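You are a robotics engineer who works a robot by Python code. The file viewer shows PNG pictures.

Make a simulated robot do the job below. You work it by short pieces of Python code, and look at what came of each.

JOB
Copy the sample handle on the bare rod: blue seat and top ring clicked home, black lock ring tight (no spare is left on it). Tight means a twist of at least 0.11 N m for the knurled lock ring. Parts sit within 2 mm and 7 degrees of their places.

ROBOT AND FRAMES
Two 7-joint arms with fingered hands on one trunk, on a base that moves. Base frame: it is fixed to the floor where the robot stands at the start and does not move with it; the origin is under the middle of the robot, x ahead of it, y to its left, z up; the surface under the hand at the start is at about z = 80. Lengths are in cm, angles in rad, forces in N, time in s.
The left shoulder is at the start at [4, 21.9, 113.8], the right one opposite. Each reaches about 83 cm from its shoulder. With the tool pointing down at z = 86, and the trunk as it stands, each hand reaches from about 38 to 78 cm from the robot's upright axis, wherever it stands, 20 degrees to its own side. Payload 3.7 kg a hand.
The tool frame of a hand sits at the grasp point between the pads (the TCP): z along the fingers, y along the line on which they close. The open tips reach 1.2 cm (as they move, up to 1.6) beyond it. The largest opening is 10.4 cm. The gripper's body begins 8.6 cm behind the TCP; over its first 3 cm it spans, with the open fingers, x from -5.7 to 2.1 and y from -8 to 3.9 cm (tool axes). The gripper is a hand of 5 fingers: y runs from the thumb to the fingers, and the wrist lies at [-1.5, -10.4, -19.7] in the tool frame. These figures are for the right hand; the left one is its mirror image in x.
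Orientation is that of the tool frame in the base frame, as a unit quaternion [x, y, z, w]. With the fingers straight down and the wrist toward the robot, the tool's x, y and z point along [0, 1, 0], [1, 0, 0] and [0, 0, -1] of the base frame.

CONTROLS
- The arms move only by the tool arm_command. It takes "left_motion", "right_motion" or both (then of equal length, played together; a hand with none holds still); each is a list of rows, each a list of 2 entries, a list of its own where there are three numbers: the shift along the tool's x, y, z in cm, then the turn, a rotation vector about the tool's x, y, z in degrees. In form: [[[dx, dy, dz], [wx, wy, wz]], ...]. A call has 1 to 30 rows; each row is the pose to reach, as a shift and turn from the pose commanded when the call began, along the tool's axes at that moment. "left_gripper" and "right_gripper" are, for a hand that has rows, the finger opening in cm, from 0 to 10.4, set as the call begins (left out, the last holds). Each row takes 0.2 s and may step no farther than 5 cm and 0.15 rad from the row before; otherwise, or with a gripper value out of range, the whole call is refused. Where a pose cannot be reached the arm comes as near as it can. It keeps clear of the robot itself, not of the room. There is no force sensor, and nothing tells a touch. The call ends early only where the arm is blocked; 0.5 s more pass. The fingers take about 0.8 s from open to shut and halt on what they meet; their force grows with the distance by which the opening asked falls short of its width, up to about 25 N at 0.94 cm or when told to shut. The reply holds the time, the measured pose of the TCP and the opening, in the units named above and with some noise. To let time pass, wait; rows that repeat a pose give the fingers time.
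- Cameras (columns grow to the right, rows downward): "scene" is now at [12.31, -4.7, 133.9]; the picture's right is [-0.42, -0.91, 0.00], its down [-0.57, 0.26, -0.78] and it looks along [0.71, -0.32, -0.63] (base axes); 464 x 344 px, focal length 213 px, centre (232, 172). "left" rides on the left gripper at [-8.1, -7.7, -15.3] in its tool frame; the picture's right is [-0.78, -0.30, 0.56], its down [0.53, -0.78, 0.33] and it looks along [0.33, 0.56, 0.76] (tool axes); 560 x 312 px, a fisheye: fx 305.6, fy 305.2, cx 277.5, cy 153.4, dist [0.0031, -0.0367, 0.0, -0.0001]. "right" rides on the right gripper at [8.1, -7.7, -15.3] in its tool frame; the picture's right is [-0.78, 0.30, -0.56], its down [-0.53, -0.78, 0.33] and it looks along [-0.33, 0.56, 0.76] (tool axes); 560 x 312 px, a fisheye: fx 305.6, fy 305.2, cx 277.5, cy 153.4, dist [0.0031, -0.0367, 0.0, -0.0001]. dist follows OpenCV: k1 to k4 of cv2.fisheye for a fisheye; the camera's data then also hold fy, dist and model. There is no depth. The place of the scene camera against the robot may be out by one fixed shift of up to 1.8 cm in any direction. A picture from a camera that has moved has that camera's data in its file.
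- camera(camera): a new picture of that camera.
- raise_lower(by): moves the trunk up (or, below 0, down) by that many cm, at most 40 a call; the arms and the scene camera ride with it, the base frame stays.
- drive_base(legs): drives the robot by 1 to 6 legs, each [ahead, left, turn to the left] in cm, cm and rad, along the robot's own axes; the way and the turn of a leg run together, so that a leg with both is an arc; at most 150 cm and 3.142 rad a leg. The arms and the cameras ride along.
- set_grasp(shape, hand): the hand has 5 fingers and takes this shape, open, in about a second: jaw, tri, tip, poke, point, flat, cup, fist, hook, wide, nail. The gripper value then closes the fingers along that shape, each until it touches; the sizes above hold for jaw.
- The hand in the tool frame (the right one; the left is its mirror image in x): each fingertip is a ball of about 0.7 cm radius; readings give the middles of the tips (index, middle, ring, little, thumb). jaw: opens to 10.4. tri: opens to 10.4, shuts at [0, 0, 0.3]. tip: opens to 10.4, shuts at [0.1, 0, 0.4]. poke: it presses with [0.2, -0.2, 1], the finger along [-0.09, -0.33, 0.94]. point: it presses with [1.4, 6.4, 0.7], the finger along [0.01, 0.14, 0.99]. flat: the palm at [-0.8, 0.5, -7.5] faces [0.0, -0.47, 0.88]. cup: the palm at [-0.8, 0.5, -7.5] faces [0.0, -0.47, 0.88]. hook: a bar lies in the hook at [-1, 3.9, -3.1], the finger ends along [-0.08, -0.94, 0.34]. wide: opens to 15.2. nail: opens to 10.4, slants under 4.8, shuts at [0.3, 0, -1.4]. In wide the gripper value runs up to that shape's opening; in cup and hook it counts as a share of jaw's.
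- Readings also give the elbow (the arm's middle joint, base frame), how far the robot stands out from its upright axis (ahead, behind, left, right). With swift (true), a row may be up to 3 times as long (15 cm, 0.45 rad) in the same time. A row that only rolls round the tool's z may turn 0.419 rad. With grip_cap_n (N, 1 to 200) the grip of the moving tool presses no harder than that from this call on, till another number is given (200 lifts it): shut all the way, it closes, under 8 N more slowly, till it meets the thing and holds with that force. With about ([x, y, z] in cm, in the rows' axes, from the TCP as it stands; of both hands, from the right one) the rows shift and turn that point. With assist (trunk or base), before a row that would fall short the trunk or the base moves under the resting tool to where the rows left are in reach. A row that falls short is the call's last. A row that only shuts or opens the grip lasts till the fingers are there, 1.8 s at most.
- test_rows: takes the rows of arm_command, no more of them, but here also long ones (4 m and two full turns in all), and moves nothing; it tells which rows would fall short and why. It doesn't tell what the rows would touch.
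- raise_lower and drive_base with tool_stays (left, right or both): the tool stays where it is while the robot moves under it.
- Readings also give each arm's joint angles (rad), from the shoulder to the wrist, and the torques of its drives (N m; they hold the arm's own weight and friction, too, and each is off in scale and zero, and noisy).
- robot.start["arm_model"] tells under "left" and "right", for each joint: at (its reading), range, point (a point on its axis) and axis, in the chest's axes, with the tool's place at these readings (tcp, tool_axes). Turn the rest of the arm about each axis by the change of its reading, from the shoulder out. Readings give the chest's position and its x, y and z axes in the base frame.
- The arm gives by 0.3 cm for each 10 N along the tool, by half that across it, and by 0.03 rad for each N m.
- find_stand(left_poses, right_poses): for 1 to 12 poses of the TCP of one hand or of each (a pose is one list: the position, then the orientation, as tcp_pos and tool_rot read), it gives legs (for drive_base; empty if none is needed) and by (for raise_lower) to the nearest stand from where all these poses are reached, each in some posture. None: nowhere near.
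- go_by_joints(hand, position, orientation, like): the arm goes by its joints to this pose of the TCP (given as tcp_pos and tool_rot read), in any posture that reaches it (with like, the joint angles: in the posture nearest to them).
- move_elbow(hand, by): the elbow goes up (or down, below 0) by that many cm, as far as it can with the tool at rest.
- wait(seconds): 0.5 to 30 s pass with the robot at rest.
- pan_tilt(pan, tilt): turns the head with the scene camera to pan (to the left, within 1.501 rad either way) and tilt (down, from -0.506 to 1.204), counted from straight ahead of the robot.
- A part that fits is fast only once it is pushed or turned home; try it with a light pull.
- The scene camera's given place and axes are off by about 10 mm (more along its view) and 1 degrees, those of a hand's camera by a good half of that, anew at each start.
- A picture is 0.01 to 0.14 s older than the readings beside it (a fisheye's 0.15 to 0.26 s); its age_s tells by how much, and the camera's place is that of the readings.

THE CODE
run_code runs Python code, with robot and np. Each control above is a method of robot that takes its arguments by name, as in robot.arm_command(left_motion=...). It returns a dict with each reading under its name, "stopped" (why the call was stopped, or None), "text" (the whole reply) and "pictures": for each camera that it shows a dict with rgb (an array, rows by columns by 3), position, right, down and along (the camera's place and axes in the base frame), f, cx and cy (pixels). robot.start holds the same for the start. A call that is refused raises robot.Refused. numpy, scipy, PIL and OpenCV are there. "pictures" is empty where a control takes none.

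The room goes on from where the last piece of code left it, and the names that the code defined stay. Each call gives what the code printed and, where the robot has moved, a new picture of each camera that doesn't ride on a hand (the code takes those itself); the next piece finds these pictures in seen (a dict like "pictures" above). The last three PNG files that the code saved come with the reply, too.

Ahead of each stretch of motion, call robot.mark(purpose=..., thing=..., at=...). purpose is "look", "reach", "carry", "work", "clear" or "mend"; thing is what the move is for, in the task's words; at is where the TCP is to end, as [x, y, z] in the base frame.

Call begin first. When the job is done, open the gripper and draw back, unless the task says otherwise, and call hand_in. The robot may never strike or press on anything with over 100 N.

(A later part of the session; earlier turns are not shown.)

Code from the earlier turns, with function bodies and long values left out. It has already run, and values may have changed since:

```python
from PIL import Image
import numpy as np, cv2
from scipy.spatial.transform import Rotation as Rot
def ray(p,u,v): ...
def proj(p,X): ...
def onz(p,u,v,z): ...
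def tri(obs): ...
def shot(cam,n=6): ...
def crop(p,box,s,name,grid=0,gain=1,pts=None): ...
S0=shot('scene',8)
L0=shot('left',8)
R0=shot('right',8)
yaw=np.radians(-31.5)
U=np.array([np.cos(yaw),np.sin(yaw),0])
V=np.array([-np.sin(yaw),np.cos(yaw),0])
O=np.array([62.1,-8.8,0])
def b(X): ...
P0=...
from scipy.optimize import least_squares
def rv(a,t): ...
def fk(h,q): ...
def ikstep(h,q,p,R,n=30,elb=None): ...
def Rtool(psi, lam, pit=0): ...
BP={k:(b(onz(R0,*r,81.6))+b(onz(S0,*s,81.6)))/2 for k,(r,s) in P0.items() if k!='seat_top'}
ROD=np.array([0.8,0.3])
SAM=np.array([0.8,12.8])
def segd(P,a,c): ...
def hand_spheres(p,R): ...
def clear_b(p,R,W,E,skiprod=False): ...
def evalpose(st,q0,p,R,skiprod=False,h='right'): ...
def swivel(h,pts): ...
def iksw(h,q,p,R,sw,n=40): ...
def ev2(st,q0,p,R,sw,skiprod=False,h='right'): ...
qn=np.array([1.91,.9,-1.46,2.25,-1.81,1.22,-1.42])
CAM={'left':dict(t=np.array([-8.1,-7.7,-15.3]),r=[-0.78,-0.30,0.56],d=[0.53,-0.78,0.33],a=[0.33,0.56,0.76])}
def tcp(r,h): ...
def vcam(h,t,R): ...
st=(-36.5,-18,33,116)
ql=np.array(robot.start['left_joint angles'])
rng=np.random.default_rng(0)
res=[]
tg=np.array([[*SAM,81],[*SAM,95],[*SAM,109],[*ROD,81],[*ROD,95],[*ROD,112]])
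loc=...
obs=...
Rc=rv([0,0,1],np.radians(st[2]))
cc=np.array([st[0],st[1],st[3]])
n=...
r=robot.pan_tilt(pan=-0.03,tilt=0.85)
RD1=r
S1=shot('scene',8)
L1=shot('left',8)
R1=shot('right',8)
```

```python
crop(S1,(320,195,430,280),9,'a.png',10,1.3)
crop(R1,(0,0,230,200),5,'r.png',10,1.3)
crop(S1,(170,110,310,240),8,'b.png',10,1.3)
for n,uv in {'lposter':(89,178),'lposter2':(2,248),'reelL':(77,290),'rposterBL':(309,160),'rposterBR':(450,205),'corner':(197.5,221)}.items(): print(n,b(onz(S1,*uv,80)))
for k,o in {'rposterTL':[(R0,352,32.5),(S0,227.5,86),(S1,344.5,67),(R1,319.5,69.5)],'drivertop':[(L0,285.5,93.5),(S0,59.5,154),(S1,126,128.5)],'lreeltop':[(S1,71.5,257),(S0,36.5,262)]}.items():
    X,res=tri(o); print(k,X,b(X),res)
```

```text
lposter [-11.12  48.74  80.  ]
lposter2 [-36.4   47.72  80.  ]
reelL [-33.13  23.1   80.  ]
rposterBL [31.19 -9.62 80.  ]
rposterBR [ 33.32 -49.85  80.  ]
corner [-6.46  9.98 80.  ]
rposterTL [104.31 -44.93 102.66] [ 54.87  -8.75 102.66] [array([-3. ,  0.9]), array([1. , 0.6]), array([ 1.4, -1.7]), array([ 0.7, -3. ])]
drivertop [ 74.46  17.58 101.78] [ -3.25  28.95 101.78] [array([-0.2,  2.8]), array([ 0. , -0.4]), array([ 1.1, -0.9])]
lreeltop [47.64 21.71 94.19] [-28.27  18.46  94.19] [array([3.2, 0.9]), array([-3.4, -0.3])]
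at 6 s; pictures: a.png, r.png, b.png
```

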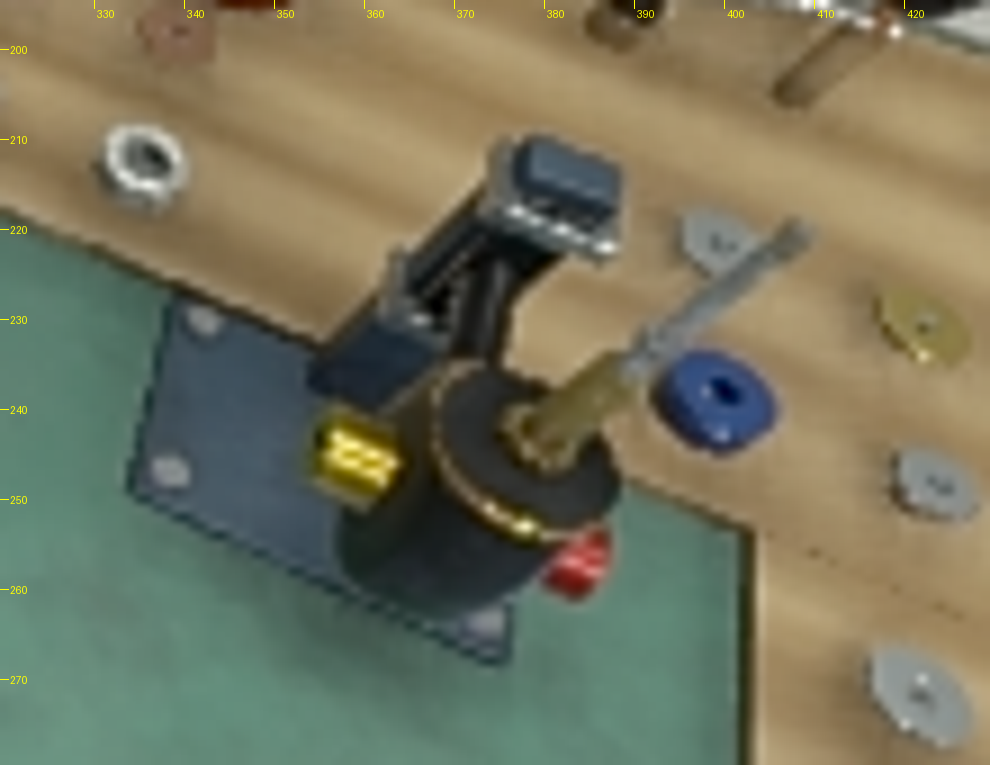

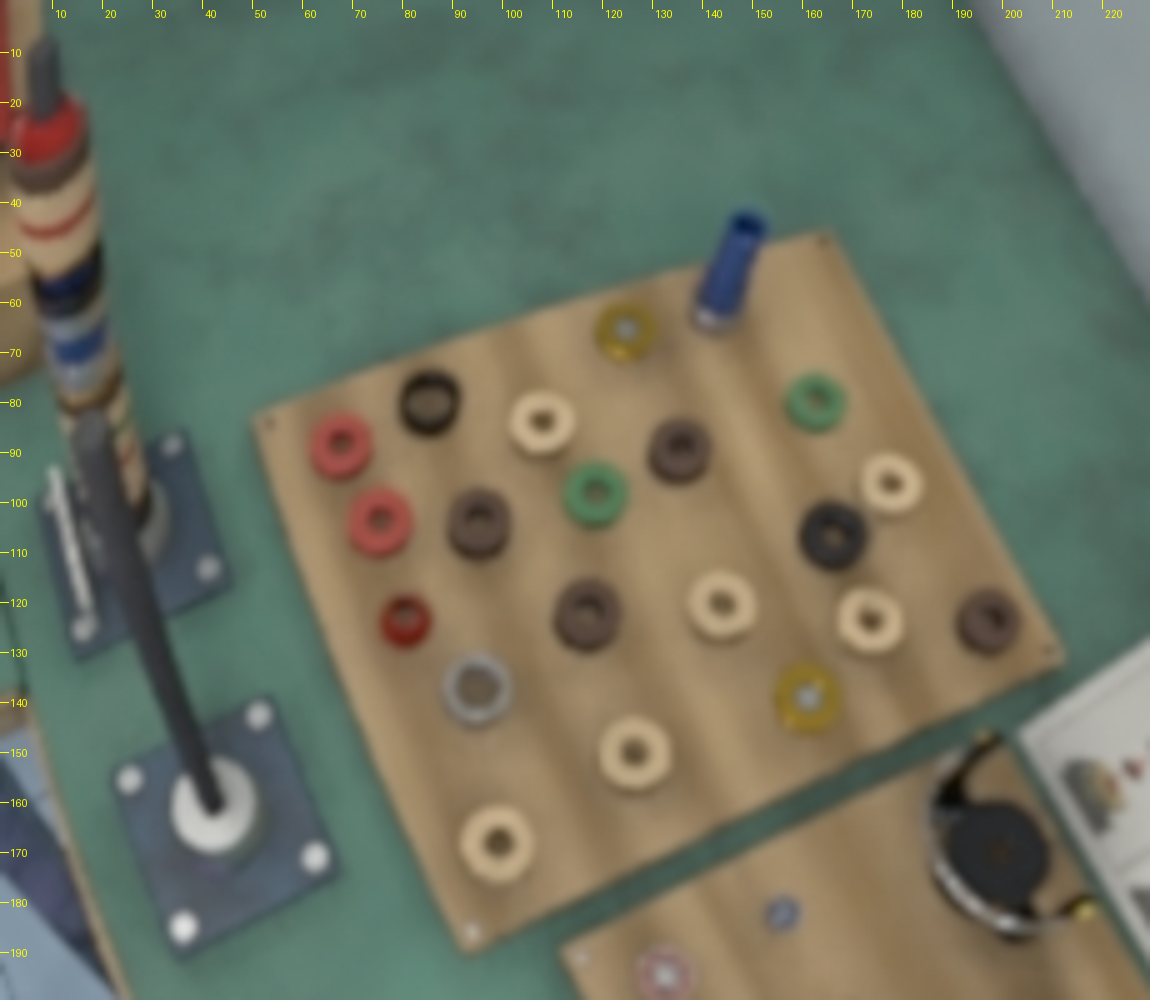

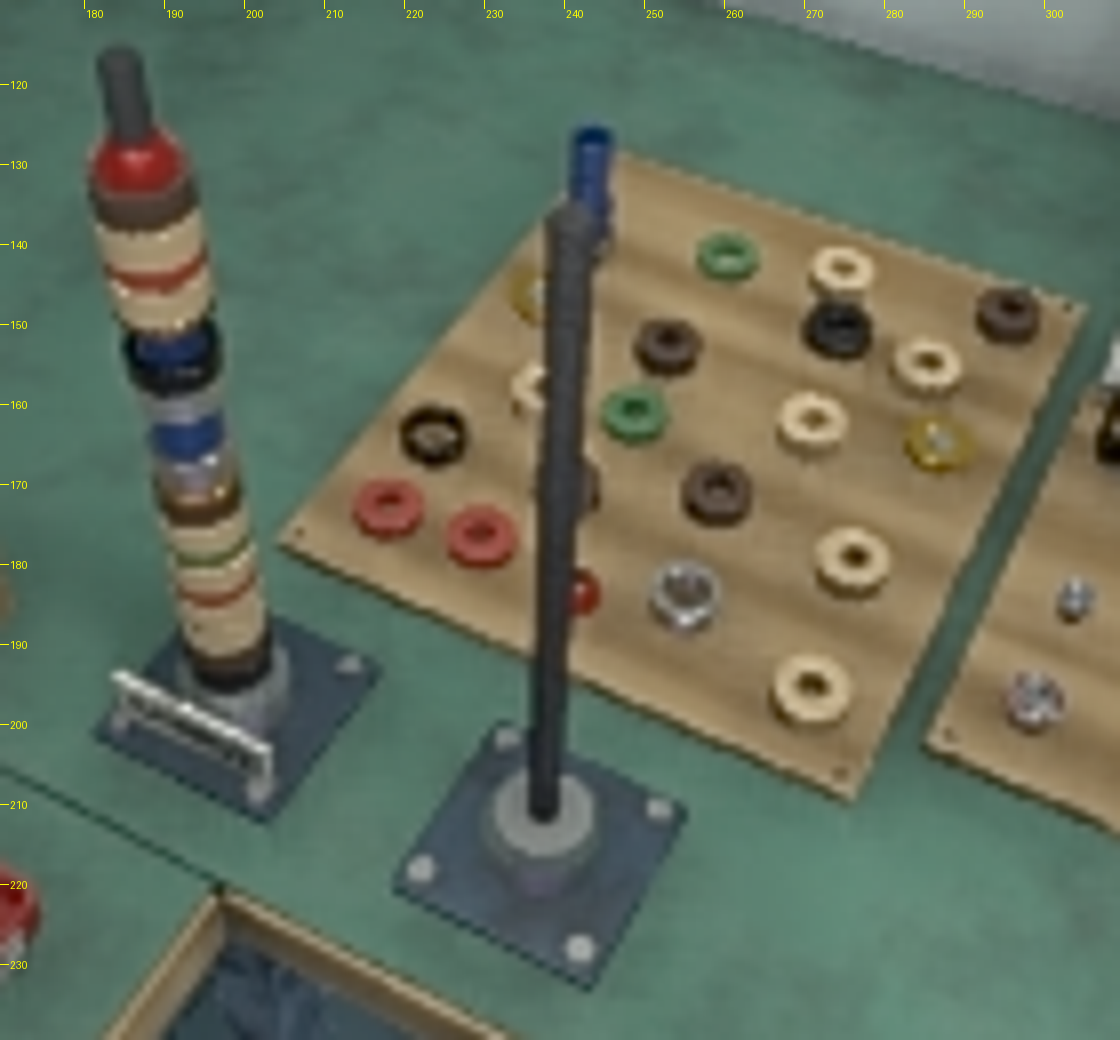

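```python
a=crop(S0,(250,150,300,215),10,None,10,1.3);c=crop(R0,(185,170,275,245),9,None,10,1.3)
im=Image.new('RGB',(a.width+c.width,max(a.height,c.height)));im.paste(a,(0,0));im.paste(c,(a.width,0));im.save('a.png')
# vertical line through the shaft
for z in range(88,104,2):
    X=onz(S1,407.5,220.5,z);X2=onz(S1,379.5,243,z);print(z,b(X),b(X2),proj(S0,X),proj(R0,X))
```

```text
88 [ 14.36 -35.18  88.  ] [  5.39 -30.12  88.  ] [289.46 171.  ] [266.33 208.28]
90 [ 12.52 -34.13  90.  ] [  3.95 -29.29  90.  ] [287.73 169.51] [262.5  206.38]
92 [ 10.68 -33.08  92.  ] [  2.52 -28.47  92.  ] [285.87 167.92] [258.29 204.28]
94 [  8.84 -32.02  94.  ] [  1.08 -27.65  94.  ] [283.86 166.2 ] [253.64 201.96]
96 [  7.   -30.97  96.  ] [ -0.35 -26.83  96.  ] [281.69 164.34] [248.5  199.37]
98 [  5.15 -29.92  98.  ] [ -1.79 -26.    98.  ] [279.33 162.31] [242.78 196.48]
100 [  3.31 -28.87 100.  ] [ -3.22 -25.18 100.  ] [276.76 160.11] [236.38 193.22]
102 [  1.47 -27.81 102.  ] [ -4.66 -24.36 102.  ] [273.95 157.7 ] [229.18 189.53]
at 6 s; pictures: a.png
```

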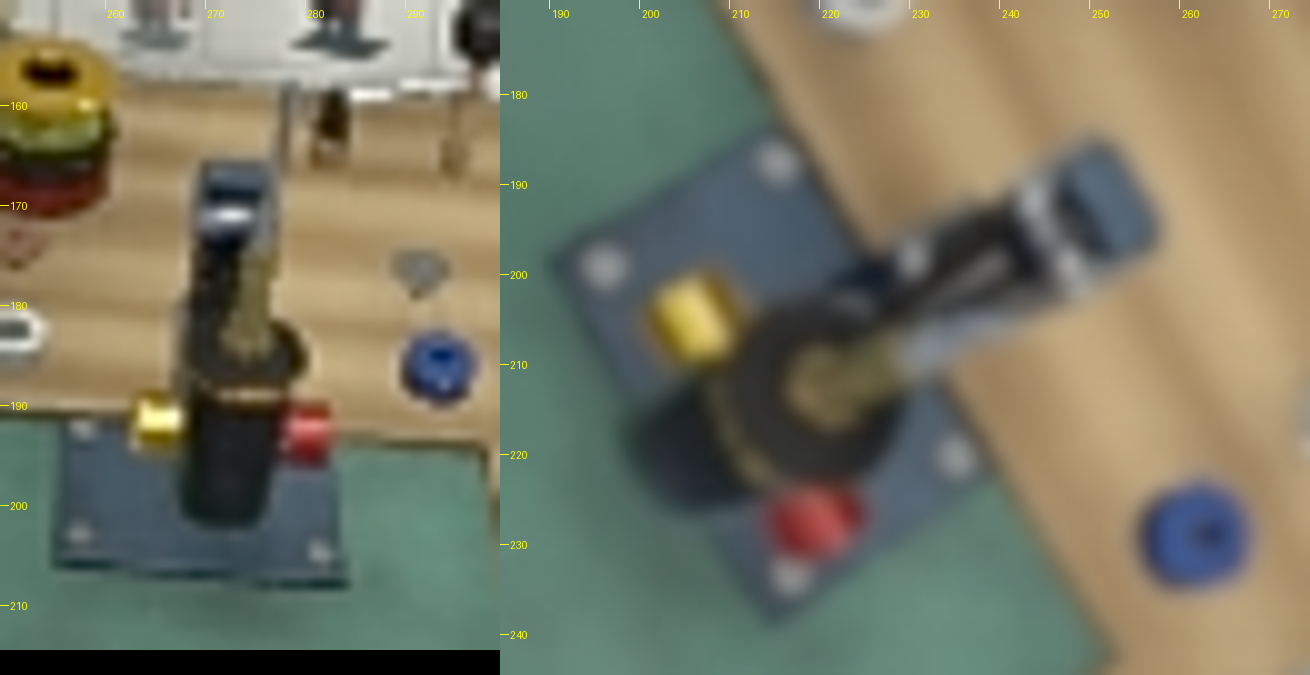

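```python
OBS={'sample':((*SAM,80),(*SAM,106.5),1.6),'shaft':((4,-29.5,80),(4,-29.5,99.7),.4),'post':((10,-29.5,80),(10,-29.5,92.5),1.8),'bail':((26,-13,80),(26,-13,83),4),'spool':((26,-22,80),(26,-22,84),3),
'poster':((53,-9,103),(53,-50,103),.5),'poster2':((32,-9.5,80),(53,-9,103),.5),'poster3':((42,-9,91),(42,-50,91),.5),'poster4':((37,-9,86),(37,-50,86),.5),'driver':((-3,29,80),(-3,29,99),3.5),'rod':((*ROD,80),(*ROD,107.5),.6)}
def clear_b(p,R,W,E,skiprod=False,S=None):
    sp=hand_spheres(p,R)+[(W+(E-W)*t,5+t) for t in np.linspace(0,1,10)]
    if S is not None: sp+=[(E+(S-E)*t,6) for t in np.linspace(0,1,6)]
    P=np.array([s[0] for s in sp]);r=np.array([s[1] for s in sp])
    d={k:(segd(P,np.array(a,float),np.array(c,float))-r-rr).min() for k,(a,c,rr) in OBS.items() if not(skiprod and k=='rod')}
    k=min(d,key=d.get);return round(d[k],1),k
chest=b(RD1['chest position']);print(chest)
for zt in(114,119):
  st=(chest[0],chest[1],31.5,zt)
  for sw in(100,120):
    print('trunk',zt,'sw',sw)
    for k,pos,psi in[('top',[*ROD,110],30),('bot',[*ROD,85],15),('bot',[*ROD,85],30),('mid',[*ROD,97],-15),('mid',[*ROD,97],75)]+[(k,BP[k],psi) for k,psi in[('red1',50),('top',45),('cork1',20),('seat_bot',10),('cork6',10),('cork5',0),('gold2',0)]]:
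        q,e,m,c,E=ev2(st,qn,np.array(pos,float),Rtool(psi,25),sw,k in('top','bot','mid') and pos[0]<2);print('  ',k,psi,q,round(e,2),round(m,2),c,np.round(E))
```

```text
[-36.59 -18.01 113.64]
trunk 114 sw 100
   top 30 [ 2.07  0.76 -1.63  2.21 -1.76  1.18 -1.39] 0.0 0.31 (np.float64(12.5), 'sample') [  7. -41. 126.]
   bot 15 [ 1.5   0.59 -1.97  2.25 -2.7   1.31 -0.75] 0.0 0.17 (np.float64(3.0), 'shaft') [ 10. -34. 111.]
   bot 30 [ 1.49  0.71 -1.95  2.23 -2.68  1.03 -1.05] 0.0 0.18 (np.float64(2.1), 'shaft') [ 10. -38. 111.]
   mid -15 [ 1.73  0.36 -1.71  2.25 -2.13  1.84 -0.35] 0.0 0.16 (np.float64(8.8), 'sample') [  9. -27. 119.]
   mid 75 [ 1.78  0.82 -1.82  1.98 -1.33  0.67 -2.69] 0.0 0.31 (np.float64(7.4), 'sample') [  9. -41. 118.]
   red1 50 [ 1.41  0.41 -1.84  1.38 -1.91  0.48 -2.14] 0.0 0.73 (np.float64(1.1), 'sample') [  9. -29. 109.]
   top 45 [ 1.41  0.67 -1.85  1.69 -2.2   0.52 -1.85] 0.0 0.66 (np.float64(-0.7), 'rod') [  9. -37. 109.]
   cork1 20 [ 1.37  0.93 -1.88  2.06 -2.71  0.87 -1.16] 0.0 0.16 (np.float64(-1.6), 'shaft') [  8. -45. 109.]
   seat_bot 10 [ 1.44  0.24 -1.78  0.86 -2.04  0.68 -1.68] 0.0 0.64 (np.float64(5.9), 'shaft') [  7. -23. 110.]
   cork6 10 [ 1.38  0.51 -1.76  1.   -2.04  0.57 -1.8 ] 0.0 0.81 (np.float64(3.4), 'poster4') [  9. -32. 108.]
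   cork5 0 [ 1.38  0.72 -1.78  1.42 -2.42  0.78 -1.28] 0.0 0.44 (np.float64(0.0), 'poster2') [  9. -38. 109.]
   gold2 0 [ 1.38  0.82 -1.8   1.66 -2.54  0.87 -1.14] 0.0 0.32 (np.float64(-1.7), 'bail') [  9. -41. 109.]
trunk 114 sw 120
   top 30 [ 2.46  0.67 -2.06  2.21 -1.65  0.86 -1.34] 0.0 0.31 (np.float64(12.5), 'sample') [  2. -41. 134.]
   bot 15 [ 1.79  0.43 -2.29  2.25 -2.67  1.17 -0.44] 0.0 0.19 (np.float64(8.6), 'shaft') [  9. -30. 119.]
   bot 30 [ 1.81  0.55 -2.31  2.23 -2.76  0.89 -0.69] 0.0 0.1 (np.float64(6.8), 'shaft') [  9. -33. 119.]
   mid -15 [ 2.04  0.28 -1.98  2.25 -1.99  1.56 -0.2 ] 0.0 0.26 (np.float64(8.8), 'sample') [  6. -26. 127.]
   mid 75 [ 2.12  0.69 -2.27  1.98 -0.94  0.4  -2.95] 0.0 0.06 (np.float64(7.4), 'sample') [  7. -39. 126.]
   red1 50 [ 1.62  0.32 -2.19  1.38 -1.81  0.26 -1.96] 0.0 0.38 (np.float64(1.1), 'sample') [  9. -26. 115.]
   top 45 [ 1.68  0.56 -2.25  1.69 -2.38  0.32 -1.42] 0.0 0.32 (np.float64(-0.7), 'rod') [ 10. -33. 116.]
   cork1 20 [ 1.74  0.78 -2.36  2.06 -2.82  0.75 -0.76] 0.0 0.04 (np.float64(1.2), 'shaft') [  9. -40. 117.]
   seat_bot 10 [ 1.57  0.19 -2.13  0.86 -1.8   0.54 -1.59] 0.0 0.43 (np.float64(9.5), 'shaft') [  7. -22. 113.]
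   cork6 10 [ 1.54  0.45 -2.15  1.   -1.85  0.41 -1.67] 0.0 0.42 (np.float64(3.4), 'poster4') [  9. -30. 112.]
   cork5 0 [ 1.64  0.63 -2.21  1.42 -2.37  0.62 -1.01] 0.0 0.35 (np.float64(0.0), 'poster2') [ 10. -35. 115.]
   gold2 0 [ 1.69  0.71 -2.26  1.66 -2.53  0.72 -0.83] 0.0 0.3 (np.float64(-1.7), 'bail') [ 10. -38. 116.]
trunk 119 sw 100
   top 30 [ 1.97  0.76 -1.69  2.27 -1.94  1.14 -1.31] 0.0 0.24 (np.float64(12.5), 'sample') [  8. -40. 128.]
   bot 15 [ 1.39  0.57 -2.03  2.17 -2.84  1.27 -0.71] 0.0 0.02 (np.float64(4.3), 'shaft') [  9. -34. 113.]
   bot 30 [ 1.38  0.68 -1.99  2.14 -2.84  0.98 -1.  ] 0.0 0.02 (np.float64(3.2), 'shaft') [  9. -37. 113.]
   mid -15 [ 1.64  0.34 -1.82  2.23 -2.27  1.81 -0.3 ] 0.0 0.2 (np.float64(8.8), 'sample') [  9. -26. 121.]
   mid 75 [ 1.66  0.81 -1.84  1.97 -1.45  0.6  -2.69] 0.0 0.31 (np.float64(7.4), 'sample') [  9. -41. 121.]
   red1 50 [ 1.32  0.37 -1.85  1.28 -1.94  0.4  -2.16] 0.0 0.71 (np.float64(1.1), 'sample') [  8. -28. 111.]
   top 45 [ 1.3   0.63 -1.85  1.59 -2.31  0.45 -1.82] 0.0 0.56 (np.float64(-0.7), 'rod') [  9. -36. 111.]
   cork1 20 [ 1.23  0.89 -1.87  1.96 -2.85  0.81 -1.1 ] 0.0 0.01 (np.float64(-1.0), 'shaft') [  7. -44. 111.]
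   seat_bot 10 [ 1.35  0.18 -1.79  0.73 -2.06  0.59 -1.7 ] 0.0 0.58 (np.float64(8.1), 'shaft') [  6. -22. 112.]
   cork6 10 [ 1.28  0.45 -1.75  0.86 -2.05  0.48 -1.83] 0.0 0.81 (np.float64(3.4), 'poster4') [  8. -30. 110.]
   cork5 0 [ 1.27  0.67 -1.77  1.32 -2.52  0.71 -1.23] 0.0 0.34 (np.float64(0.0), 'poster2') [  9. -37. 111.]
   gold2 0 [ 1.26  0.77 -1.79  1.56 -2.65  0.81 -1.08] 0.0 0.21 (np.float64(-1.7), 'bail') [  8. -40. 111.]
trunk 119 sw 120
   top 30 [ 2.35  0.66 -2.11  2.27 -1.89  0.83 -1.18] 0.0 0.24 (np.float64(12.5), 'sample') [  4. -40. 137.]
   bot 15 [ 1.66  0.39 -2.34  2.17 -2.81  1.17 -0.39] 0.0 0.06 (np.float64(9.5), 'shaft') [  9. -28. 121.]
   bot 30 [ 1.67  0.52 -2.35  2.14 -2.91  0.9  -0.62] 0.0 -0.05 (np.float64(7.5), 'shaft') [ 10. -32. 121.]
   mid -15 [ 1.93  0.23 -2.08  2.23 -2.12  1.54 -0.11] 0.0 0.28 (np.float64(8.8), 'sample') [  6. -24. 129.]
   mid 75 [ 1.99  0.68 -2.28  1.97 -1.09  0.31 -2.89] 0.0 0.11 (np.float64(7.4), 'sample') [  8. -38. 128.]
   red1 50 [ 1.51  0.28 -2.2   1.28 -1.91  0.2  -1.91] 0.0 0.36 (np.float64(1.1), 'sample') [  8. -25. 116.]
   top 45 [ 1.55  0.52 -2.24  1.59 -2.6   0.28 -1.26] 0.0 0.27 (np.float64(-0.7), 'rod') [ 10. -32. 117.]
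   cork1 20 [ 1.58  0.74 -2.34  1.96 -2.97  0.74 -0.68] 0.0 -0.11 (np.float64(1.7), 'shaft') [ 10. -39. 118.]
   seat_bot 10 [ 1.46  0.14 -2.14  0.73 -1.82  0.47 -1.61] 0.0 0.42 (np.float64(9.5), 'rod') [  6. -21. 115.]
   cork6 10 [ 1.42  0.4  -2.13  0.87 -1.87  0.34 -1.69] 0.0 0.44 (np.float64(3.4), 'poster4') [  9. -28. 114.]
   cork5 0 [ 1.51  0.59 -2.19  1.32 -2.49  0.57 -0.93] 0.0 0.37 (np.float64(0.0), 'poster2') [ 10. -34. 116.]
   gold2 0 [ 1.55  0.67 -2.23  1.56 -2.65  0.69 -0.75] 0.0 0.21 (np.float64(-1.7), 'bail') [ 10. -37. 117.]
at 6 s; pictures: none, as the robot has not moved
```

```python
for h,p in(('left',L1),('right',R1)):
    t,R=tcp(RD1,h); M=R.T@np.array([p['right'],p['down'],p['along']]).T
    print(h,R.T@(p['position']-t),np.round(M,4).ravel())
RB=rv([0,0,1],yaw)
def w(Xb): return RB@np.array([Xb[0],Xb[1],0.])+np.array([O[0],O[1],Xb[2]])
def Rw(psi,lam,pit=0): return RB@Rtool(psi,lam,pit)
def torows(t0,R0_,poses):
    return [[[float(x) for x in R0_.T@(p-t0)],[float(x) for x in np.degrees(Rot.from_matrix(R0_.T@R).as_rotvec())]] for p,R in poses]
def lerp(a,c,s):
    return a[0]+(c[0]-a[0])*s, a[1]@Rot.from_rotvec(Rot.from_matrix(a[1].T@c[1]).as_rotvec()*s).as_matrix()
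def seg(a,c,dp=3.,dr=.11,ease=True):
    d=np.linalg.norm(c[0]-a[0]);an=np.linalg.norm(Rot.from_matrix(a[1].T@c[1]).as_rotvec())
    n=max(1,int(np.ceil(max(d/dp,an/dr)*(1.3 if ease else 1))))
    s=np.arange(1,n+1)/n
    if ease: s=.5*s+.5*(3*s**2-2*s**3)
    return [lerp(a,c,x) for x in s]
cur=tcp(RD1,'left')
tgt=(w([-18,27.5,104]),Rw(7,-28,-43))
c=vcam('left',*tgt);print(b(c['position']),proj(c,[w(x) for x in tg]))
ps=seg(cur,tgt);rows=torows(*cur,ps);print(len(rows));print(robot.test_rows(left_motion=rows)['text'])
q=np.array(RD1['left_joint angles']);ch=np.array(RD1['chest position'])
for p,R in ps:
    q,e=ikstep('left',q,p-ch,R);print(q,round(e,3),b(fk('left',q)[2][3]+ch),b(fk('left',q)[2][5]+ch))
```

```text
left [ -8.14  -7.6  -15.3 ] [-0.78  0.54  0.33 -0.3  -0.78  0.56  0.56  0.33  0.76]
right [  8.04  -7.69 -15.13] [-0.78 -0.54 -0.33  0.3  -0.78  0.56 -0.56  0.33  0.76]
[-33.25  21.43 113.08] [[437.75 272.82]
 [447.59 188.59]
 [446.69  73.25]
 [510.34 263.05]
 [529.79 180.27]
 [533.92  46.64]]
11
left hand would fall short: row 6 (row 6: joint 4 at its end (1 is at the shoulder); short by 2.0 cm and 0.105 rad; another posture of the arm reaches the last pose; with assist the robot looks for a place from which the rows are in reach)
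left fingertips at the last pose, as now bent (base frame): [[65.6, 23.3, 107.7], [66.4, 24.6, 106.9], [66.9, 26.2, 106.5], [66.3, 28.6, 106.8], [56.4, 24.0, 100.5]]
[ 1.84  1.06 -0.81  2.35  1.72 -1.95  1.26] 0.0 [-45.48  33.99 119.46] [-32.14  13.33 135.46]
[ 1.76  1.16 -0.78  2.39  1.68 -1.84  1.2 ] 0.0 [-48.24  34.07 117.76] [-33.16  14.66 133.77]
[ 1.66  1.29 -0.75  2.44  1.63 -1.68  1.14] 0.0 [-52.15  33.57 116.02] [-34.32  16.27 131.62]
[ 1.53  1.46 -0.73  2.48  1.59 -1.44  1.06] 0.0 [-57.16  32.   114.97] [-35.5   18.09 129.06]
[ 1.41  1.66 -0.78  2.48  1.54 -1.13  0.98] 0.044 [-62.27  29.25 115.28] [-36.54  20.76 126.53]
[ 1.34  1.81 -0.91  2.48  1.49 -0.83  0.91] 0.063 [-65.78  26.48 116.2 ] [-37.56  23.   123.43]
[ 1.31  1.89 -1.06  2.48  1.43 -0.56  0.84] 0.039 [-67.53  24.74 116.79] [-38.37  24.56 120.03]
[ 1.28  1.93 -1.2   2.47  1.39 -0.34  0.77] 0.0 [-68.19  23.99 117.07] [-38.91  25.77 116.78]
[ 1.23  1.94 -1.3   2.42  1.44 -0.15  0.64] 0.0 [-68.19  23.94 117.41] [-39.26  27.37 113.94]
[ 0.92  1.96 -1.17  2.38  1.34  0.11  0.72] 0.0 [-67.04  24.4  120.52] [-39.44  28.69 111.54]
[ 0.87  1.93 -1.19  2.34  1.28  0.22  0.74] 0.0 [-66.44  25.03 120.41] [-39.51  29.65 109.74]
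at 6 s; pictures: scene
```

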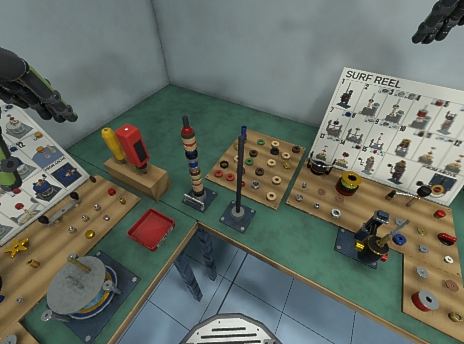

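```python
n=14;ps=[]
for s in np.arange(1,n+1)/n:
    s=.5*s+.5*(3*s**2-2*s**3);p,R=lerp(cur,tgt,s);ps.append((p+(V*4.5+U*1.5)*np.sin(np.pi*s**.8),R))
rows=torows(*cur,ps);tr=robot.test_rows(left_motion=rows)['text'];print(tr)
q=np.array(RD1['left_joint angles'])
for p,R in ps:
    q,e=ikstep('left',q,p-ch,R);print(q,round(e,3),b(fk('left',q)[2][3]+ch),b(p))
if 'every row' in tr:
    robot.mark(purpose='look',thing='sample handle',at=[float(x) for x in tgt[0]])
    r=robot.arm_command(left_motion=rows);print(r['text']);RD2=r
    L2=shot('left',12)
    Image.fromarray(L2['rgb']).resize((1120,624),Image.BICUBIC).save('l.png')
    crop(L2,(400,55,490,185),9,'a.png',10,1.3);crop(L2,(400,170,490,300),9,'b.png',10,1.3)
```

```text
every row is in reach
left fingertips at the last pose, as now bent (base frame): [[65.6, 23.3, 107.7], [66.4, 24.6, 106.9], [66.9, 26.2, 106.5], [66.3, 28.6, 106.8], [56.4, 24.0, 100.5]]
[ 1.83  1.07 -0.82  2.32  1.7  -1.96  1.21] 0.0 [-45.57  34.03 119.25] [-21.17  18.08 116.35]
[ 1.76  1.15 -0.8   2.33  1.65 -1.86  1.13] 0.0 [-47.94  34.12 117.68] [-20.63  19.7  115.62]
[ 1.67  1.25 -0.78  2.34  1.6  -1.74  1.05] 0.0 [-50.84  33.84 116.22] [-20.07  21.37 114.76]
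[ 1.57  1.36 -0.77  2.34  1.57 -1.57  0.98] 0.0 [-54.15  33.08 115.16] [-19.54  22.95 113.78]
[ 1.48  1.48 -0.78  2.35  1.55 -1.37  0.91] 0.0 [-57.61  31.81 114.73] [-19.07  24.36 112.72]
[ 1.4   1.6  -0.82  2.36  1.54 -1.15  0.85] 0.0 [-60.82  30.16 114.95] [-18.68  25.51 111.6 ]
[ 1.34  1.71 -0.89  2.37  1.53 -0.93  0.8 ] 0.0 [-63.38  28.46 115.52] [-18.39  26.37 110.45]
[ 1.31  1.79 -0.98  2.38  1.52 -0.72  0.75] 0.0 [-65.2   27.   116.09] [-18.2   26.95 109.3 ]
[ 1.28  1.84 -1.08  2.38  1.51 -0.54  0.7 ] 0.0 [-66.41  25.88 116.53] [-18.08  27.29 108.18]
[ 1.26  1.88 -1.17  2.38  1.52 -0.37  0.63] 0.0 [-67.15  25.13 116.81] [-18.02  27.46 107.12]
[ 1.25  1.9  -1.26  2.37  1.57 -0.22  0.53] 0.0 [-67.53  24.72 116.96] [-18.    27.52 106.14]
[ 1.29  1.91 -1.39  2.36  1.76 -0.12  0.29] 0.0 [-67.75  24.57 116.38] [-17.99  27.53 105.28]
[ 1.54  1.91 -1.65  2.35  1.97 -0.12  0.  ] 0.0 [-68.08  24.38 113.77] [-18.    27.51 104.55]
[ 1.76  1.92 -1.87  2.34  2.1  -0.14 -0.18] 0.0 [-68.26  24.06 111.4 ] [-18.   27.5 104. ]
clock: 9.7
left_tcp_pos: [61.13, 24.02, 104.05]
left_tool_rot: [0.712, 0.562, 0.005, 0.421]
left_gripper_width: 10.39
left_shape: jaw
left_fingertips: [[-0.62, 5.81, 0.28], [1.1, 5.87, 0.39], [2.81, 6.04, -0.01], [4.27, 5.68, -1.89], [0.0, -5.95, 0.17]]
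left_joint angles: [1.77, 1.932, -1.876, 2.34, 2.073, -0.147, -0.152]
left_joint torques: [2.2, -3.1, 6.06, 0.82, -0.13, 1.03, 0.03]
left_elbow: [16.19, 47.6, 111.27]
right_tcp_pos: [60.07, -34.87, 124.13]
right_tool_rot: [0.708, 0.706, 0.0, 0.0]
right_gripper_width: 10.35
right_shape: jaw
right_fingertips: [[0.54, 5.77, 0.24], [-1.14, 5.89, 0.44], [-2.81, 5.87, 0.11], [-4.31, 5.65, -1.8], [-0.01, -5.92, 0.21]]
right_joint angles: [0.086, 2.297, 0.496, 1.848, -1.021, 1.253, -2.576]
right_joint torques: [3.62, 6.67, 3.15, -4.01, -0.45, -0.78, 0.04]
right_elbow: [25.14, -49.85, 135.5]
left joints allow a turn about the tool's z of: [1.222, 0.0]
trunk travel left (down, up): [-37.5, 9.7]
robot x, y, heading: [21.45, -5.12, 0.001]
stands out: [46.5, 36.1, 58.9, 52.9]
chest position: [21.45, -4.84, 113.61]
chest axes: [[1.0, -0.0024, 0.0003], [0.0024, 1.0, -0.0003], [-0.0003, 0.0003, 1.0]]
head pan, tilt: [-0.031, 0.85]
at 10 s; pictures: scene, l.png, a.png, b.png
```

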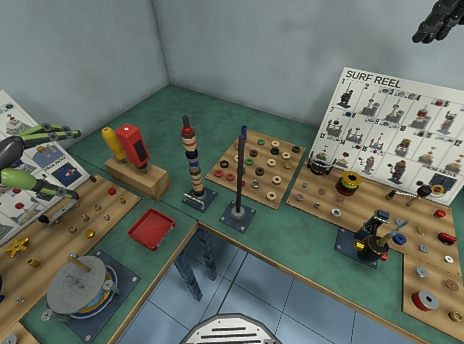

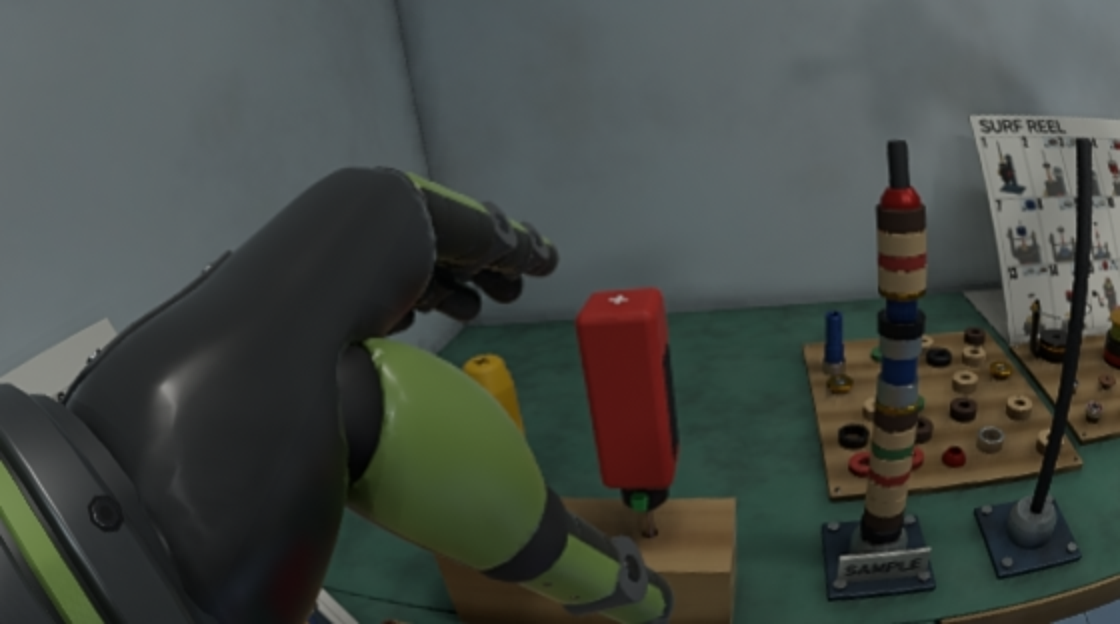

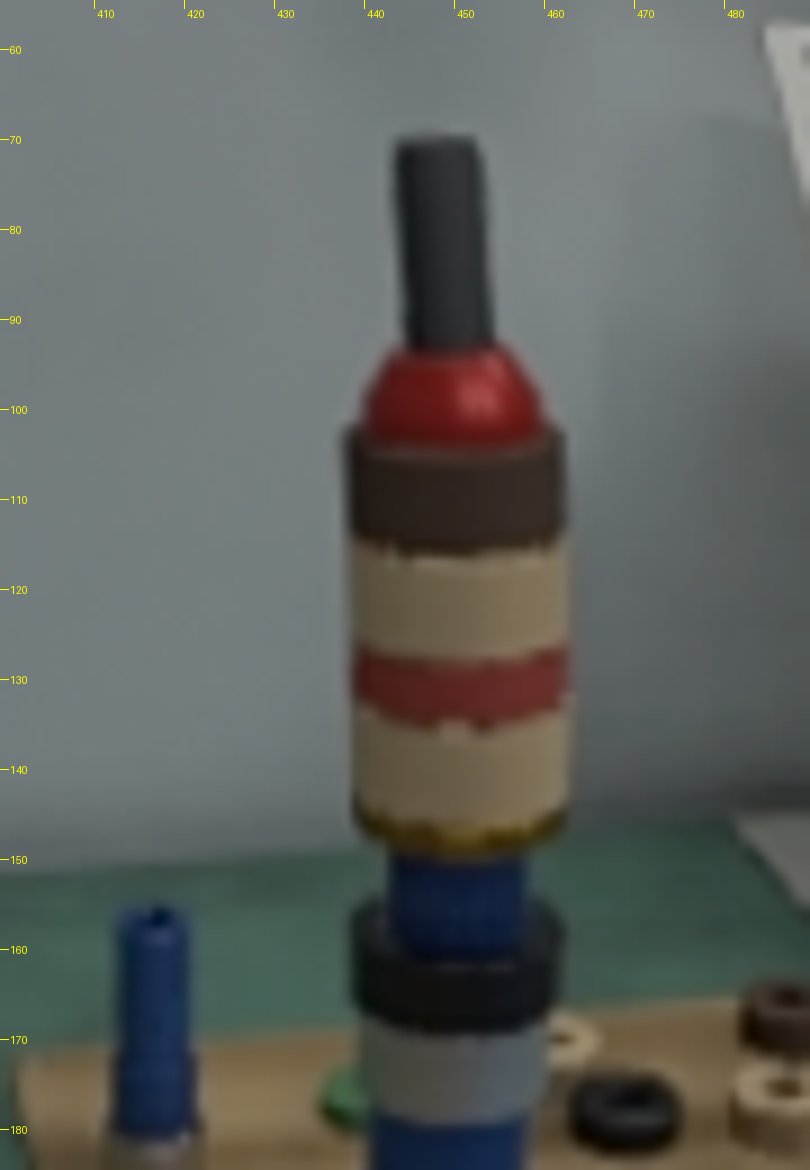

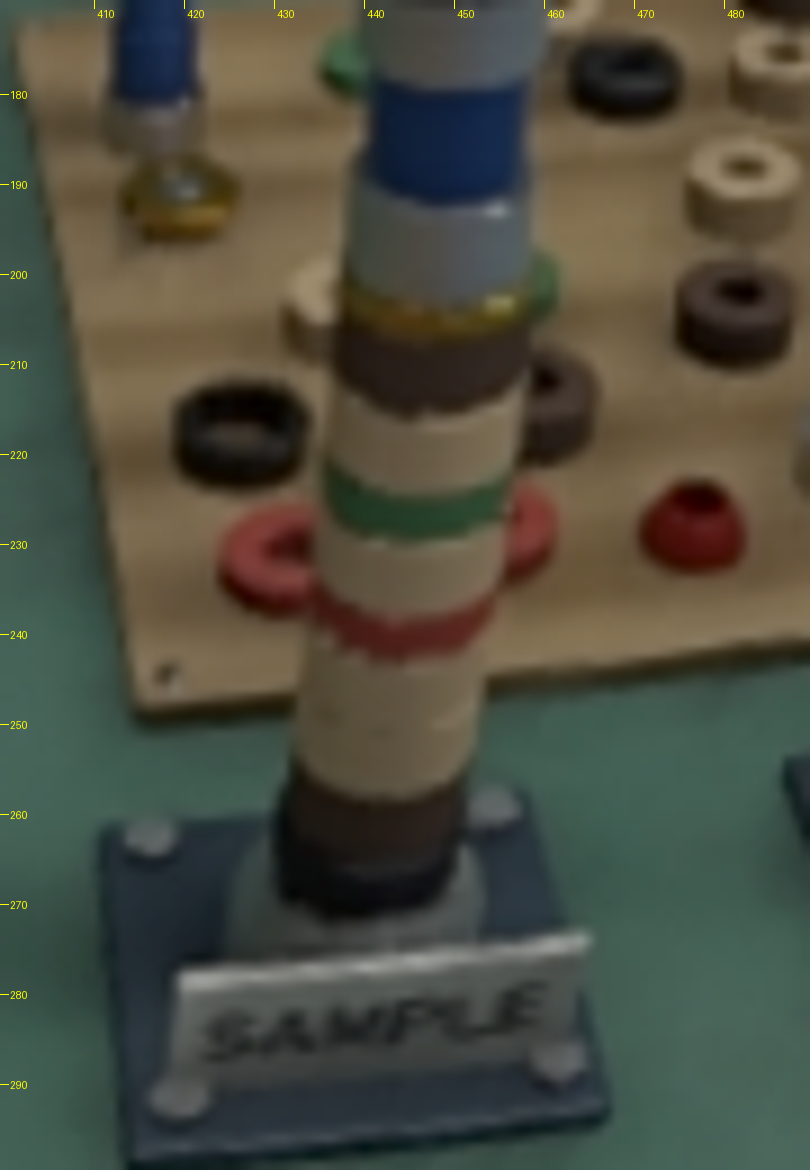

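```python
crop(L2,(455,155,560,295),8,'a.png',10,1.4);crop(L2,(520,55,560,100),14,'b.png',10,1.4)
crop(L0,(395,0,545,50),8,'c.png',10,1.4)
```

```text
at 10 s; pictures: a.png, b.png, c.png
```

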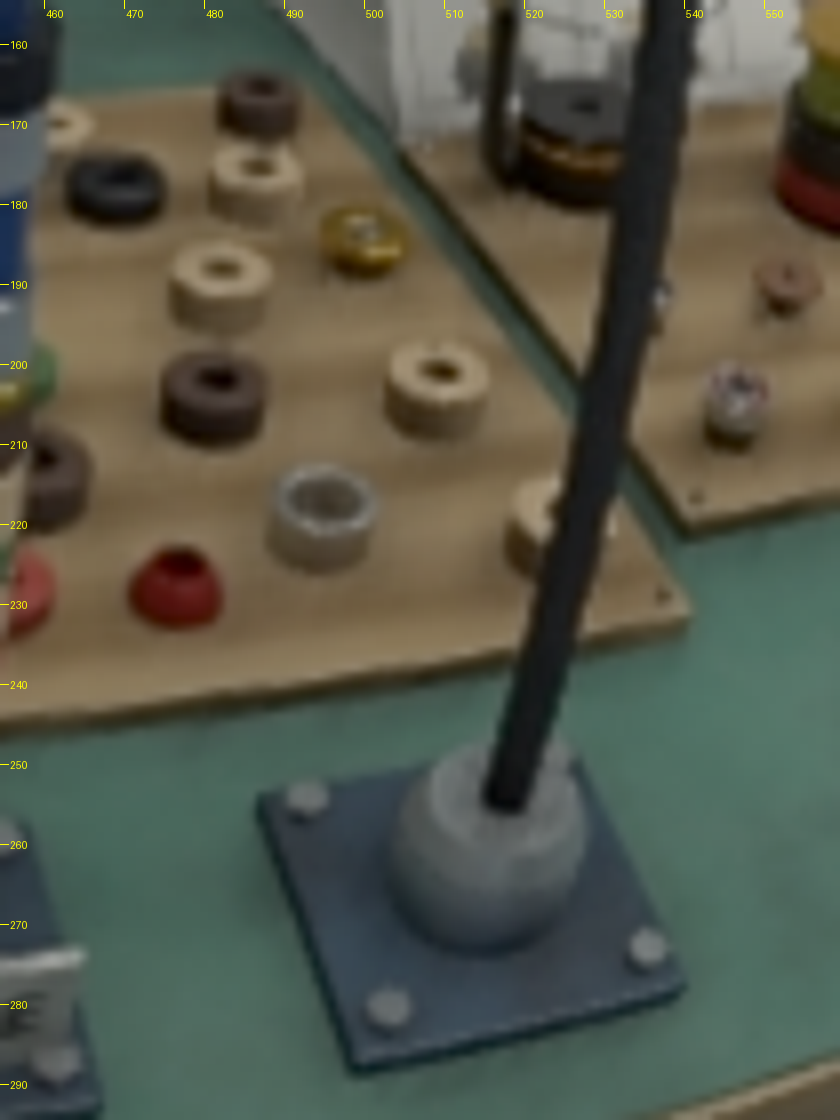

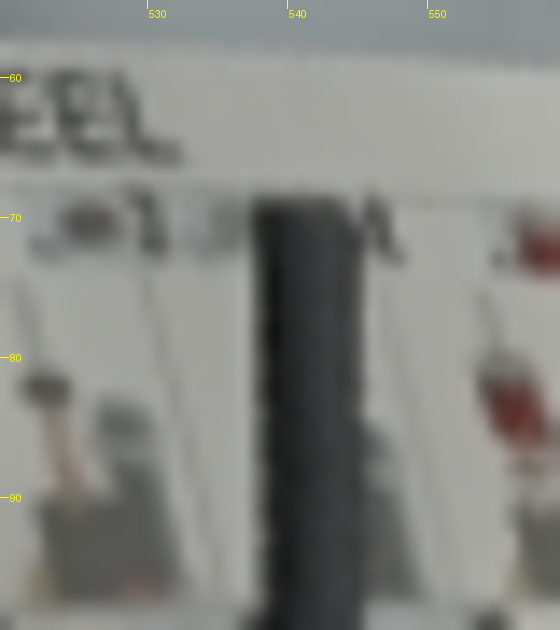

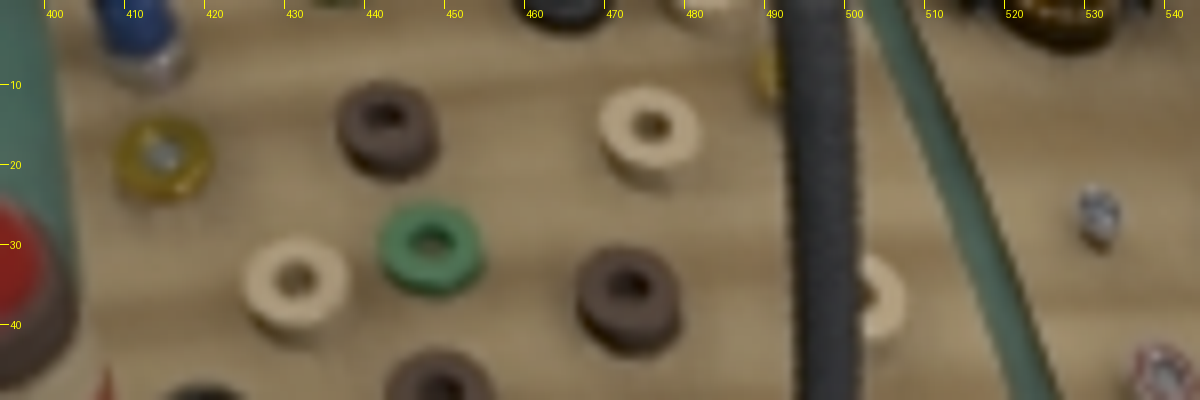

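```python
VIEWS={}
def addview(name,cam,p,pts,sig=.4,ps=.15,pr=.003): VIEWS[name]=dict(cam=cam,p=p,pts=pts,sig=sig,ps=ps,pr=pr)
addview('L0','left',L0,dict(red1=(424.2,71.6),red2=(443.7,67.3),top=(465.3,66.3),hood=(483.6,57.3),cork1=(513.7,63.4),lock=(420,53.6),brown1=(449.8,48.6),brown2=(473.1,35.2),cork3=(431.5,34.3),green1=(448.4,29.7),cork4=(475.9,15.2),gold1=(414.8,18.5),brown3=(442.7,14.1),bNL=(479.9,134.2),bNR=(512.2,131.9),bFR=(506.7,99.4),bFL=(475.9,101.9),sNL=(409.6,139.2),sNR=(443,136.8),sFR=(441,105.2),sFL=(408.7,108.4),wNR=(525.8,76.4),rodbase=(494.6,112.2),samtop=(380.7,13.5)))
addview('L2','left',L2,dict(brown4=(487.2,165.3),cork5=(486.7,175.2),butt=(469.2,176.5),cork6=(461.5,169.7),gold2=(500.2,183.6),cork4=(482.3,188.2),brown2=(481.7,202),cork2=(509.4,200.7),hood=(495.2,216.8),top=(477.2,225),brown1=(459.6,211.8),lock=(426.5,215.8),red1=(431.5,230),gold1=(419.6,190.2),seat=(416.8,156.5),wNR=(537.3,228.8),wNL=(418.1,244.4),bNL=(503.2,280.2),bNR=(535.4,272.8),bFL=(492.8,254.3),rodbase=(517.5,254.2),sNL=(419.5,291.4),sNR=(461.5,287.3),sFL=(416.1,262.2),sFR=(454.3,258.8),rodtop=(541.3,69.3),samtop=(447.9,70.6)))
addview('R1','right',R1,dict(red1=(67.7,88.1),red2=(75.6,103.2),top=(80.8,122.3),hood=(95,137),cork1=(99.3,168.2),lock=(85.6,79.2),brown1=(95.4,103.2),brown2=(117.2,121.6),cork2=(126.5,150),cork3=(108.1,83.8),green1=(118.7,97.7),cork4=(143.9,120.3),gold2=(161.2,138.8),gold1=(124.7,65.4),brown3=(135.8,88.7),butt=(166.2,106.3),cork5=(173.8,123.5),cork6=(177.9,96.2),green2=(162.8,79.2),brown4=(197.6,123.2),seat=(149.2,44.6),bNL=(25.6,155.3),bNR=(36.2,184.9),bFR=(62.6,170.9),bFL=(51.3,142.5),rodbase=(42,160.2),sNR=(16.4,125.2),sFR=(41.3,112.9),sFL=(34,88.5),wNL=(53.4,84.1),wNR=(94,185.7),wFL=(164.4,47.7),wFR=(209.4,129.4),rodtop=(17.7,84.6),samtop=(8.6,9.5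)))
addview('S1','scene',S1,dict(red1=(218,171.9),red2=(229.7,175.6),hood=(255.2,183),cork1=(270.9,195.1),lock=(223.7,163.3),brown2=(259.2,170),cork2=(276.2,179),green1=(248.8,160.6),cork4=(271.1,161.8),gold2=(286.9,164.3),brown3=(253,151.8),butt=(274.3,149.9),cork5=(285.6,154.6),cork6=(274.8,143),green2=(260.5,141),brown4=(295.8,147.9),seat=(243.5,126.7),bNL=(222,218),bNR=(241.9,228),bFR=(251.8,210.4),bFL=(232.8,201.6),rodbase=(237.4,210.8),sNR=(201.8,208.4),sFR=(213,192.4),wNL=(206.8,176),wNR=(274.5,206.1),wFR=(302.9,147.7),rodtop=(240.7,136.7),samtop=(184.5,117)),.3)
d={k:v[0] for k,v in P0.items() if 'seat' not in k};d.update(seat=(211.6,9.8),bNL=(102.3,89),bNR=(112.7,113),bFR=(138.3,103),rodbase=(121.3,91),sNR=(92.6,63.5),sFR=(116.6,56.3),wNL=(126.6,34.8),wNR=(167,116.2))
addview('R0','right',R0,d,.5)
d={k:v[1] for k,v in P0.items() if k not in('seat_top','seat_bot','top','brown1','cork3','gold1')};d.update(seat=(167.2,141.8),bNL=(166.4,211.8),bNR=(184.7,213.5),bFR=(189.5,199.7),rodbase=(177,201.5),sNR=(146.6,210.6),sFR=(153.6,197),rodtop=(161.8,131.7),samtop=(113.8,129.2))
addview('S0','scene',S0,d,.4)
def corr(p,m,d=np.zeros(6)):
    M=np.array([p['right'],p['down'],p['along']]).T
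    q=dict(p);M2=Rot.from_rotvec(d[3:]).as_matrix()@M@Rot.from_rotvec(m[3:]).as_matrix()
    q.update(position=p['position']+M@m[:3]+d[:3],right=M2[:,0],down=M2[:,1],along=M2[:,2]);return q
GROUPS=[['bNL','bNR','bFR','bFL','sNL','sNR','sFR','sFL'],['wNL','wNR','wFL','wFR'],['rodtop','samtop']]
def BA(verbose=True):
    global PT,MNT,DV
    names=sorted({k for v in VIEWS.values() for k in v['pts']});vn=list(VIEWS);cams=['left','right','scene']
    X0=[]
    for k in names:
        o=[(v['p'],*v['pts'][k]) for v in VIEWS.values() if k in v['pts']]
        X0.append(tri(o)[0] if len(o)>1 else onz(*o[0],81))
    ix={k:i for i,k in enumerate(names)};nv=len(vn)
    def un(x): return x[:18].reshape(3,6),x[18:18+6*nv].reshape(nv,6),x[18+6*nv:].reshape(-1,3)
    def res(x,out=None):
        m,dv,X=un(x);r=[]
        for i,n in enumerate(vn):
            v=VIEWS[n];q=corr(v['p'],m[cams.index(v['cam'])],dv[i])
            e=proj(q,X[[ix[k] for k in v['pts']]])-np.array(list(v['pts'].values()))
            if out is not None: out[n]=e
            r+=[e.ravel()/v['sig'],dv[i,:3]/v['ps'],dv[i,3:]/v['pr']]
        r+=[m[0,:3]/.35,m[0,3:]/.007,m[1,:3]/.35,m[1,3:]/.007,m[2,:3]/.9,m[2,3:]/.012]
        for g in GROUPS:
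            z=X[[ix[k] for k in g if k in ix],2];r.append((z-z.mean())/.02)
        r.append((X[ix['rodtop'],:2]-X[ix['rodbase'],:2])/.03)
        return np.concatenate(r)
    s=least_squares(res,np.r_[np.zeros(18+6*nv),np.ravel(X0)],loss='soft_l1',f_scale=2,x_scale='jac')
    m,dv,X=un(s.x);PT=dict(zip(names,X));MNT=dict(zip(cams,m));DV=dict(zip(vn,dv));out={};res(s.x,out)
    for n in vn: print(n,'rms',round(np.sqrt((out[n]**2).mean()),2),DV[n][:3],np.degrees(DV[n][3:]),[(k,np.round(e,1)) for k,e in zip(VIEWS[n]['pts'],out[n]) if np.abs(e).max()>2.5*VIEWS[n]['sig']])
    for c in cams: print(c,MNT[c][:3],np.degrees(MNT[c][3:]))
    C=np.linalg.pinv(s.jac.T@s.jac);sd=np.sqrt(np.diag(C));print('sd mount R',sd[6:9],np.degrees(sd[9:12]),'sd butt',un(sd)[2][ix['butt']])
    if verbose:
        for k in names: print(k,PT[k],b(PT[k]))
BA()
```

```text
L0 rms 0.13 [-0.02 -0.03  0.03] [-0.    0.03  0.03] []
L2 rms 0.15 [ 0.11  0.   -0.08] [0.01 0.01 0.06] []
R1 rms 0.14 [-0.04  0.07  0.02] [ 0.01  0.01 -0.01] []
S1 rms 0.15 [-0.04 -0.02  0.09] [-0.01  0.04 -0.  ] []
R0 rms 0.29 [-0.03 -0.02 -0.  ] [-0.01  0.02  0.01] []
S0 rms 0.17 [ 0.03 -0.   -0.06] [-0.02 -0.04 -0.02] []
left [-0.04  0.2   0.56] [-0.39 -0.32 -0.17]
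right [-0.28  0.14 -0.42] [-0.16 -0.09 -0.07]
scene [ 0.48  0.08 -2.39] [0.12 0.42 0.06]
sd mount R [0.29 0.27 0.25] [0.19 0.19 0.2 ] sd butt [0.42 0.33 0.41]
bFL [66.62 -7.6  81.  ] [ 3.23  3.39 81.  ]
bFR [ 63.47 -12.89  81.  ] [ 3.3  -2.78 81.  ]
bNL [61.33 -4.45 81.  ] [-2.93  3.31 81.  ]
bNR [58.15 -9.73 81.  ] [-2.88 -2.85 81.  ]
brown1 [ 78.31 -10.58  82.14] [14.75  6.95 82.14]
brown2 [ 77.82 -16.71  82.07] [17.54  1.47 82.07]
brown3 [ 86.56 -15.58  82.03] [24.4   7.   82.03]
brown4 [ 88.05 -31.18  82.1 ] [33.82 -5.52 82.1 ]
butt [ 87.36 -23.32  81.94] [29.13  0.82 81.94]
cork1 [ 67.8  -18.96  82.05] [10.16 -5.68 82.05]
cork2 [ 73.92 -21.57  82.09] [16.75 -4.71 82.09]
cork3 [83.7  -9.99 82.15] [19.04 10.28 82.15]
cork4 [ 81.45 -21.16  82.09] [22.95 -0.43 82.09]
cork5 [ 84.73 -26.79  82.1 ] [28.7  -3.52 82.1 ]
cork6 [ 90.94 -24.16  82.17] [32.62  1.97 82.17]
gold1 [ 89.89 -10.06  82.04] [24.36 13.45 82.04]
gold2 [ 80.17 -26.33  81.89] [24.57 -5.51 81.89]
green1 [ 82.64 -13.76  81.7 ] [20.11  6.5  81.7 ]
green2 [ 92.78 -19.05  81.69] [31.52  7.29 81.69]
hood [ 72.48 -14.77  82.03] [11.98  0.33 82.03]
lock [81.64 -5.17 81.76] [14.76 13.31 81.76]
red1 [77.75 -3.26 81.61] [10.45 12.9  81.61]
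red2 [75.99 -6.96 81.69] [10.88  8.83 81.69]
rodbase [62.36 -8.66 82.86] [ 0.15  0.26 82.86]
rodtop [ 62.37  -8.67 108.83] [  0.16   0.25 108.83]
sFL [73.29  3.52 81.  ] [ 3.1  16.35 81.  ]
sFR [70.12 -1.78 81.  ] [ 3.17 10.18 81.  ]
sNL [67.96  6.67 81.  ] [-3.09 16.25 81.  ]
sNR [64.79  1.38 81.  ] [-3.03 10.08 81.  ]
samtop [ 69.04   2.32 108.82] [  0.11  13.11 108.82]
seat [ 93.96 -12.54  87.65] [29.12 13.46 87.65]
top [ 73.33 -10.48  81.77] [10.46  4.43 81.77]
wFL [101.35 -14.13  80.91] [36.25 15.97 80.91]
wFR [ 89.22 -34.35  80.91] [36.47 -7.61 80.91]
wNL [76.82  0.46 80.91] [ 7.71 15.58 80.91]
wNR [ 64.7  -19.7   80.91] [ 7.91 -7.93 80.91]
at 10 s; pictures: none, as the robot has not moved
```

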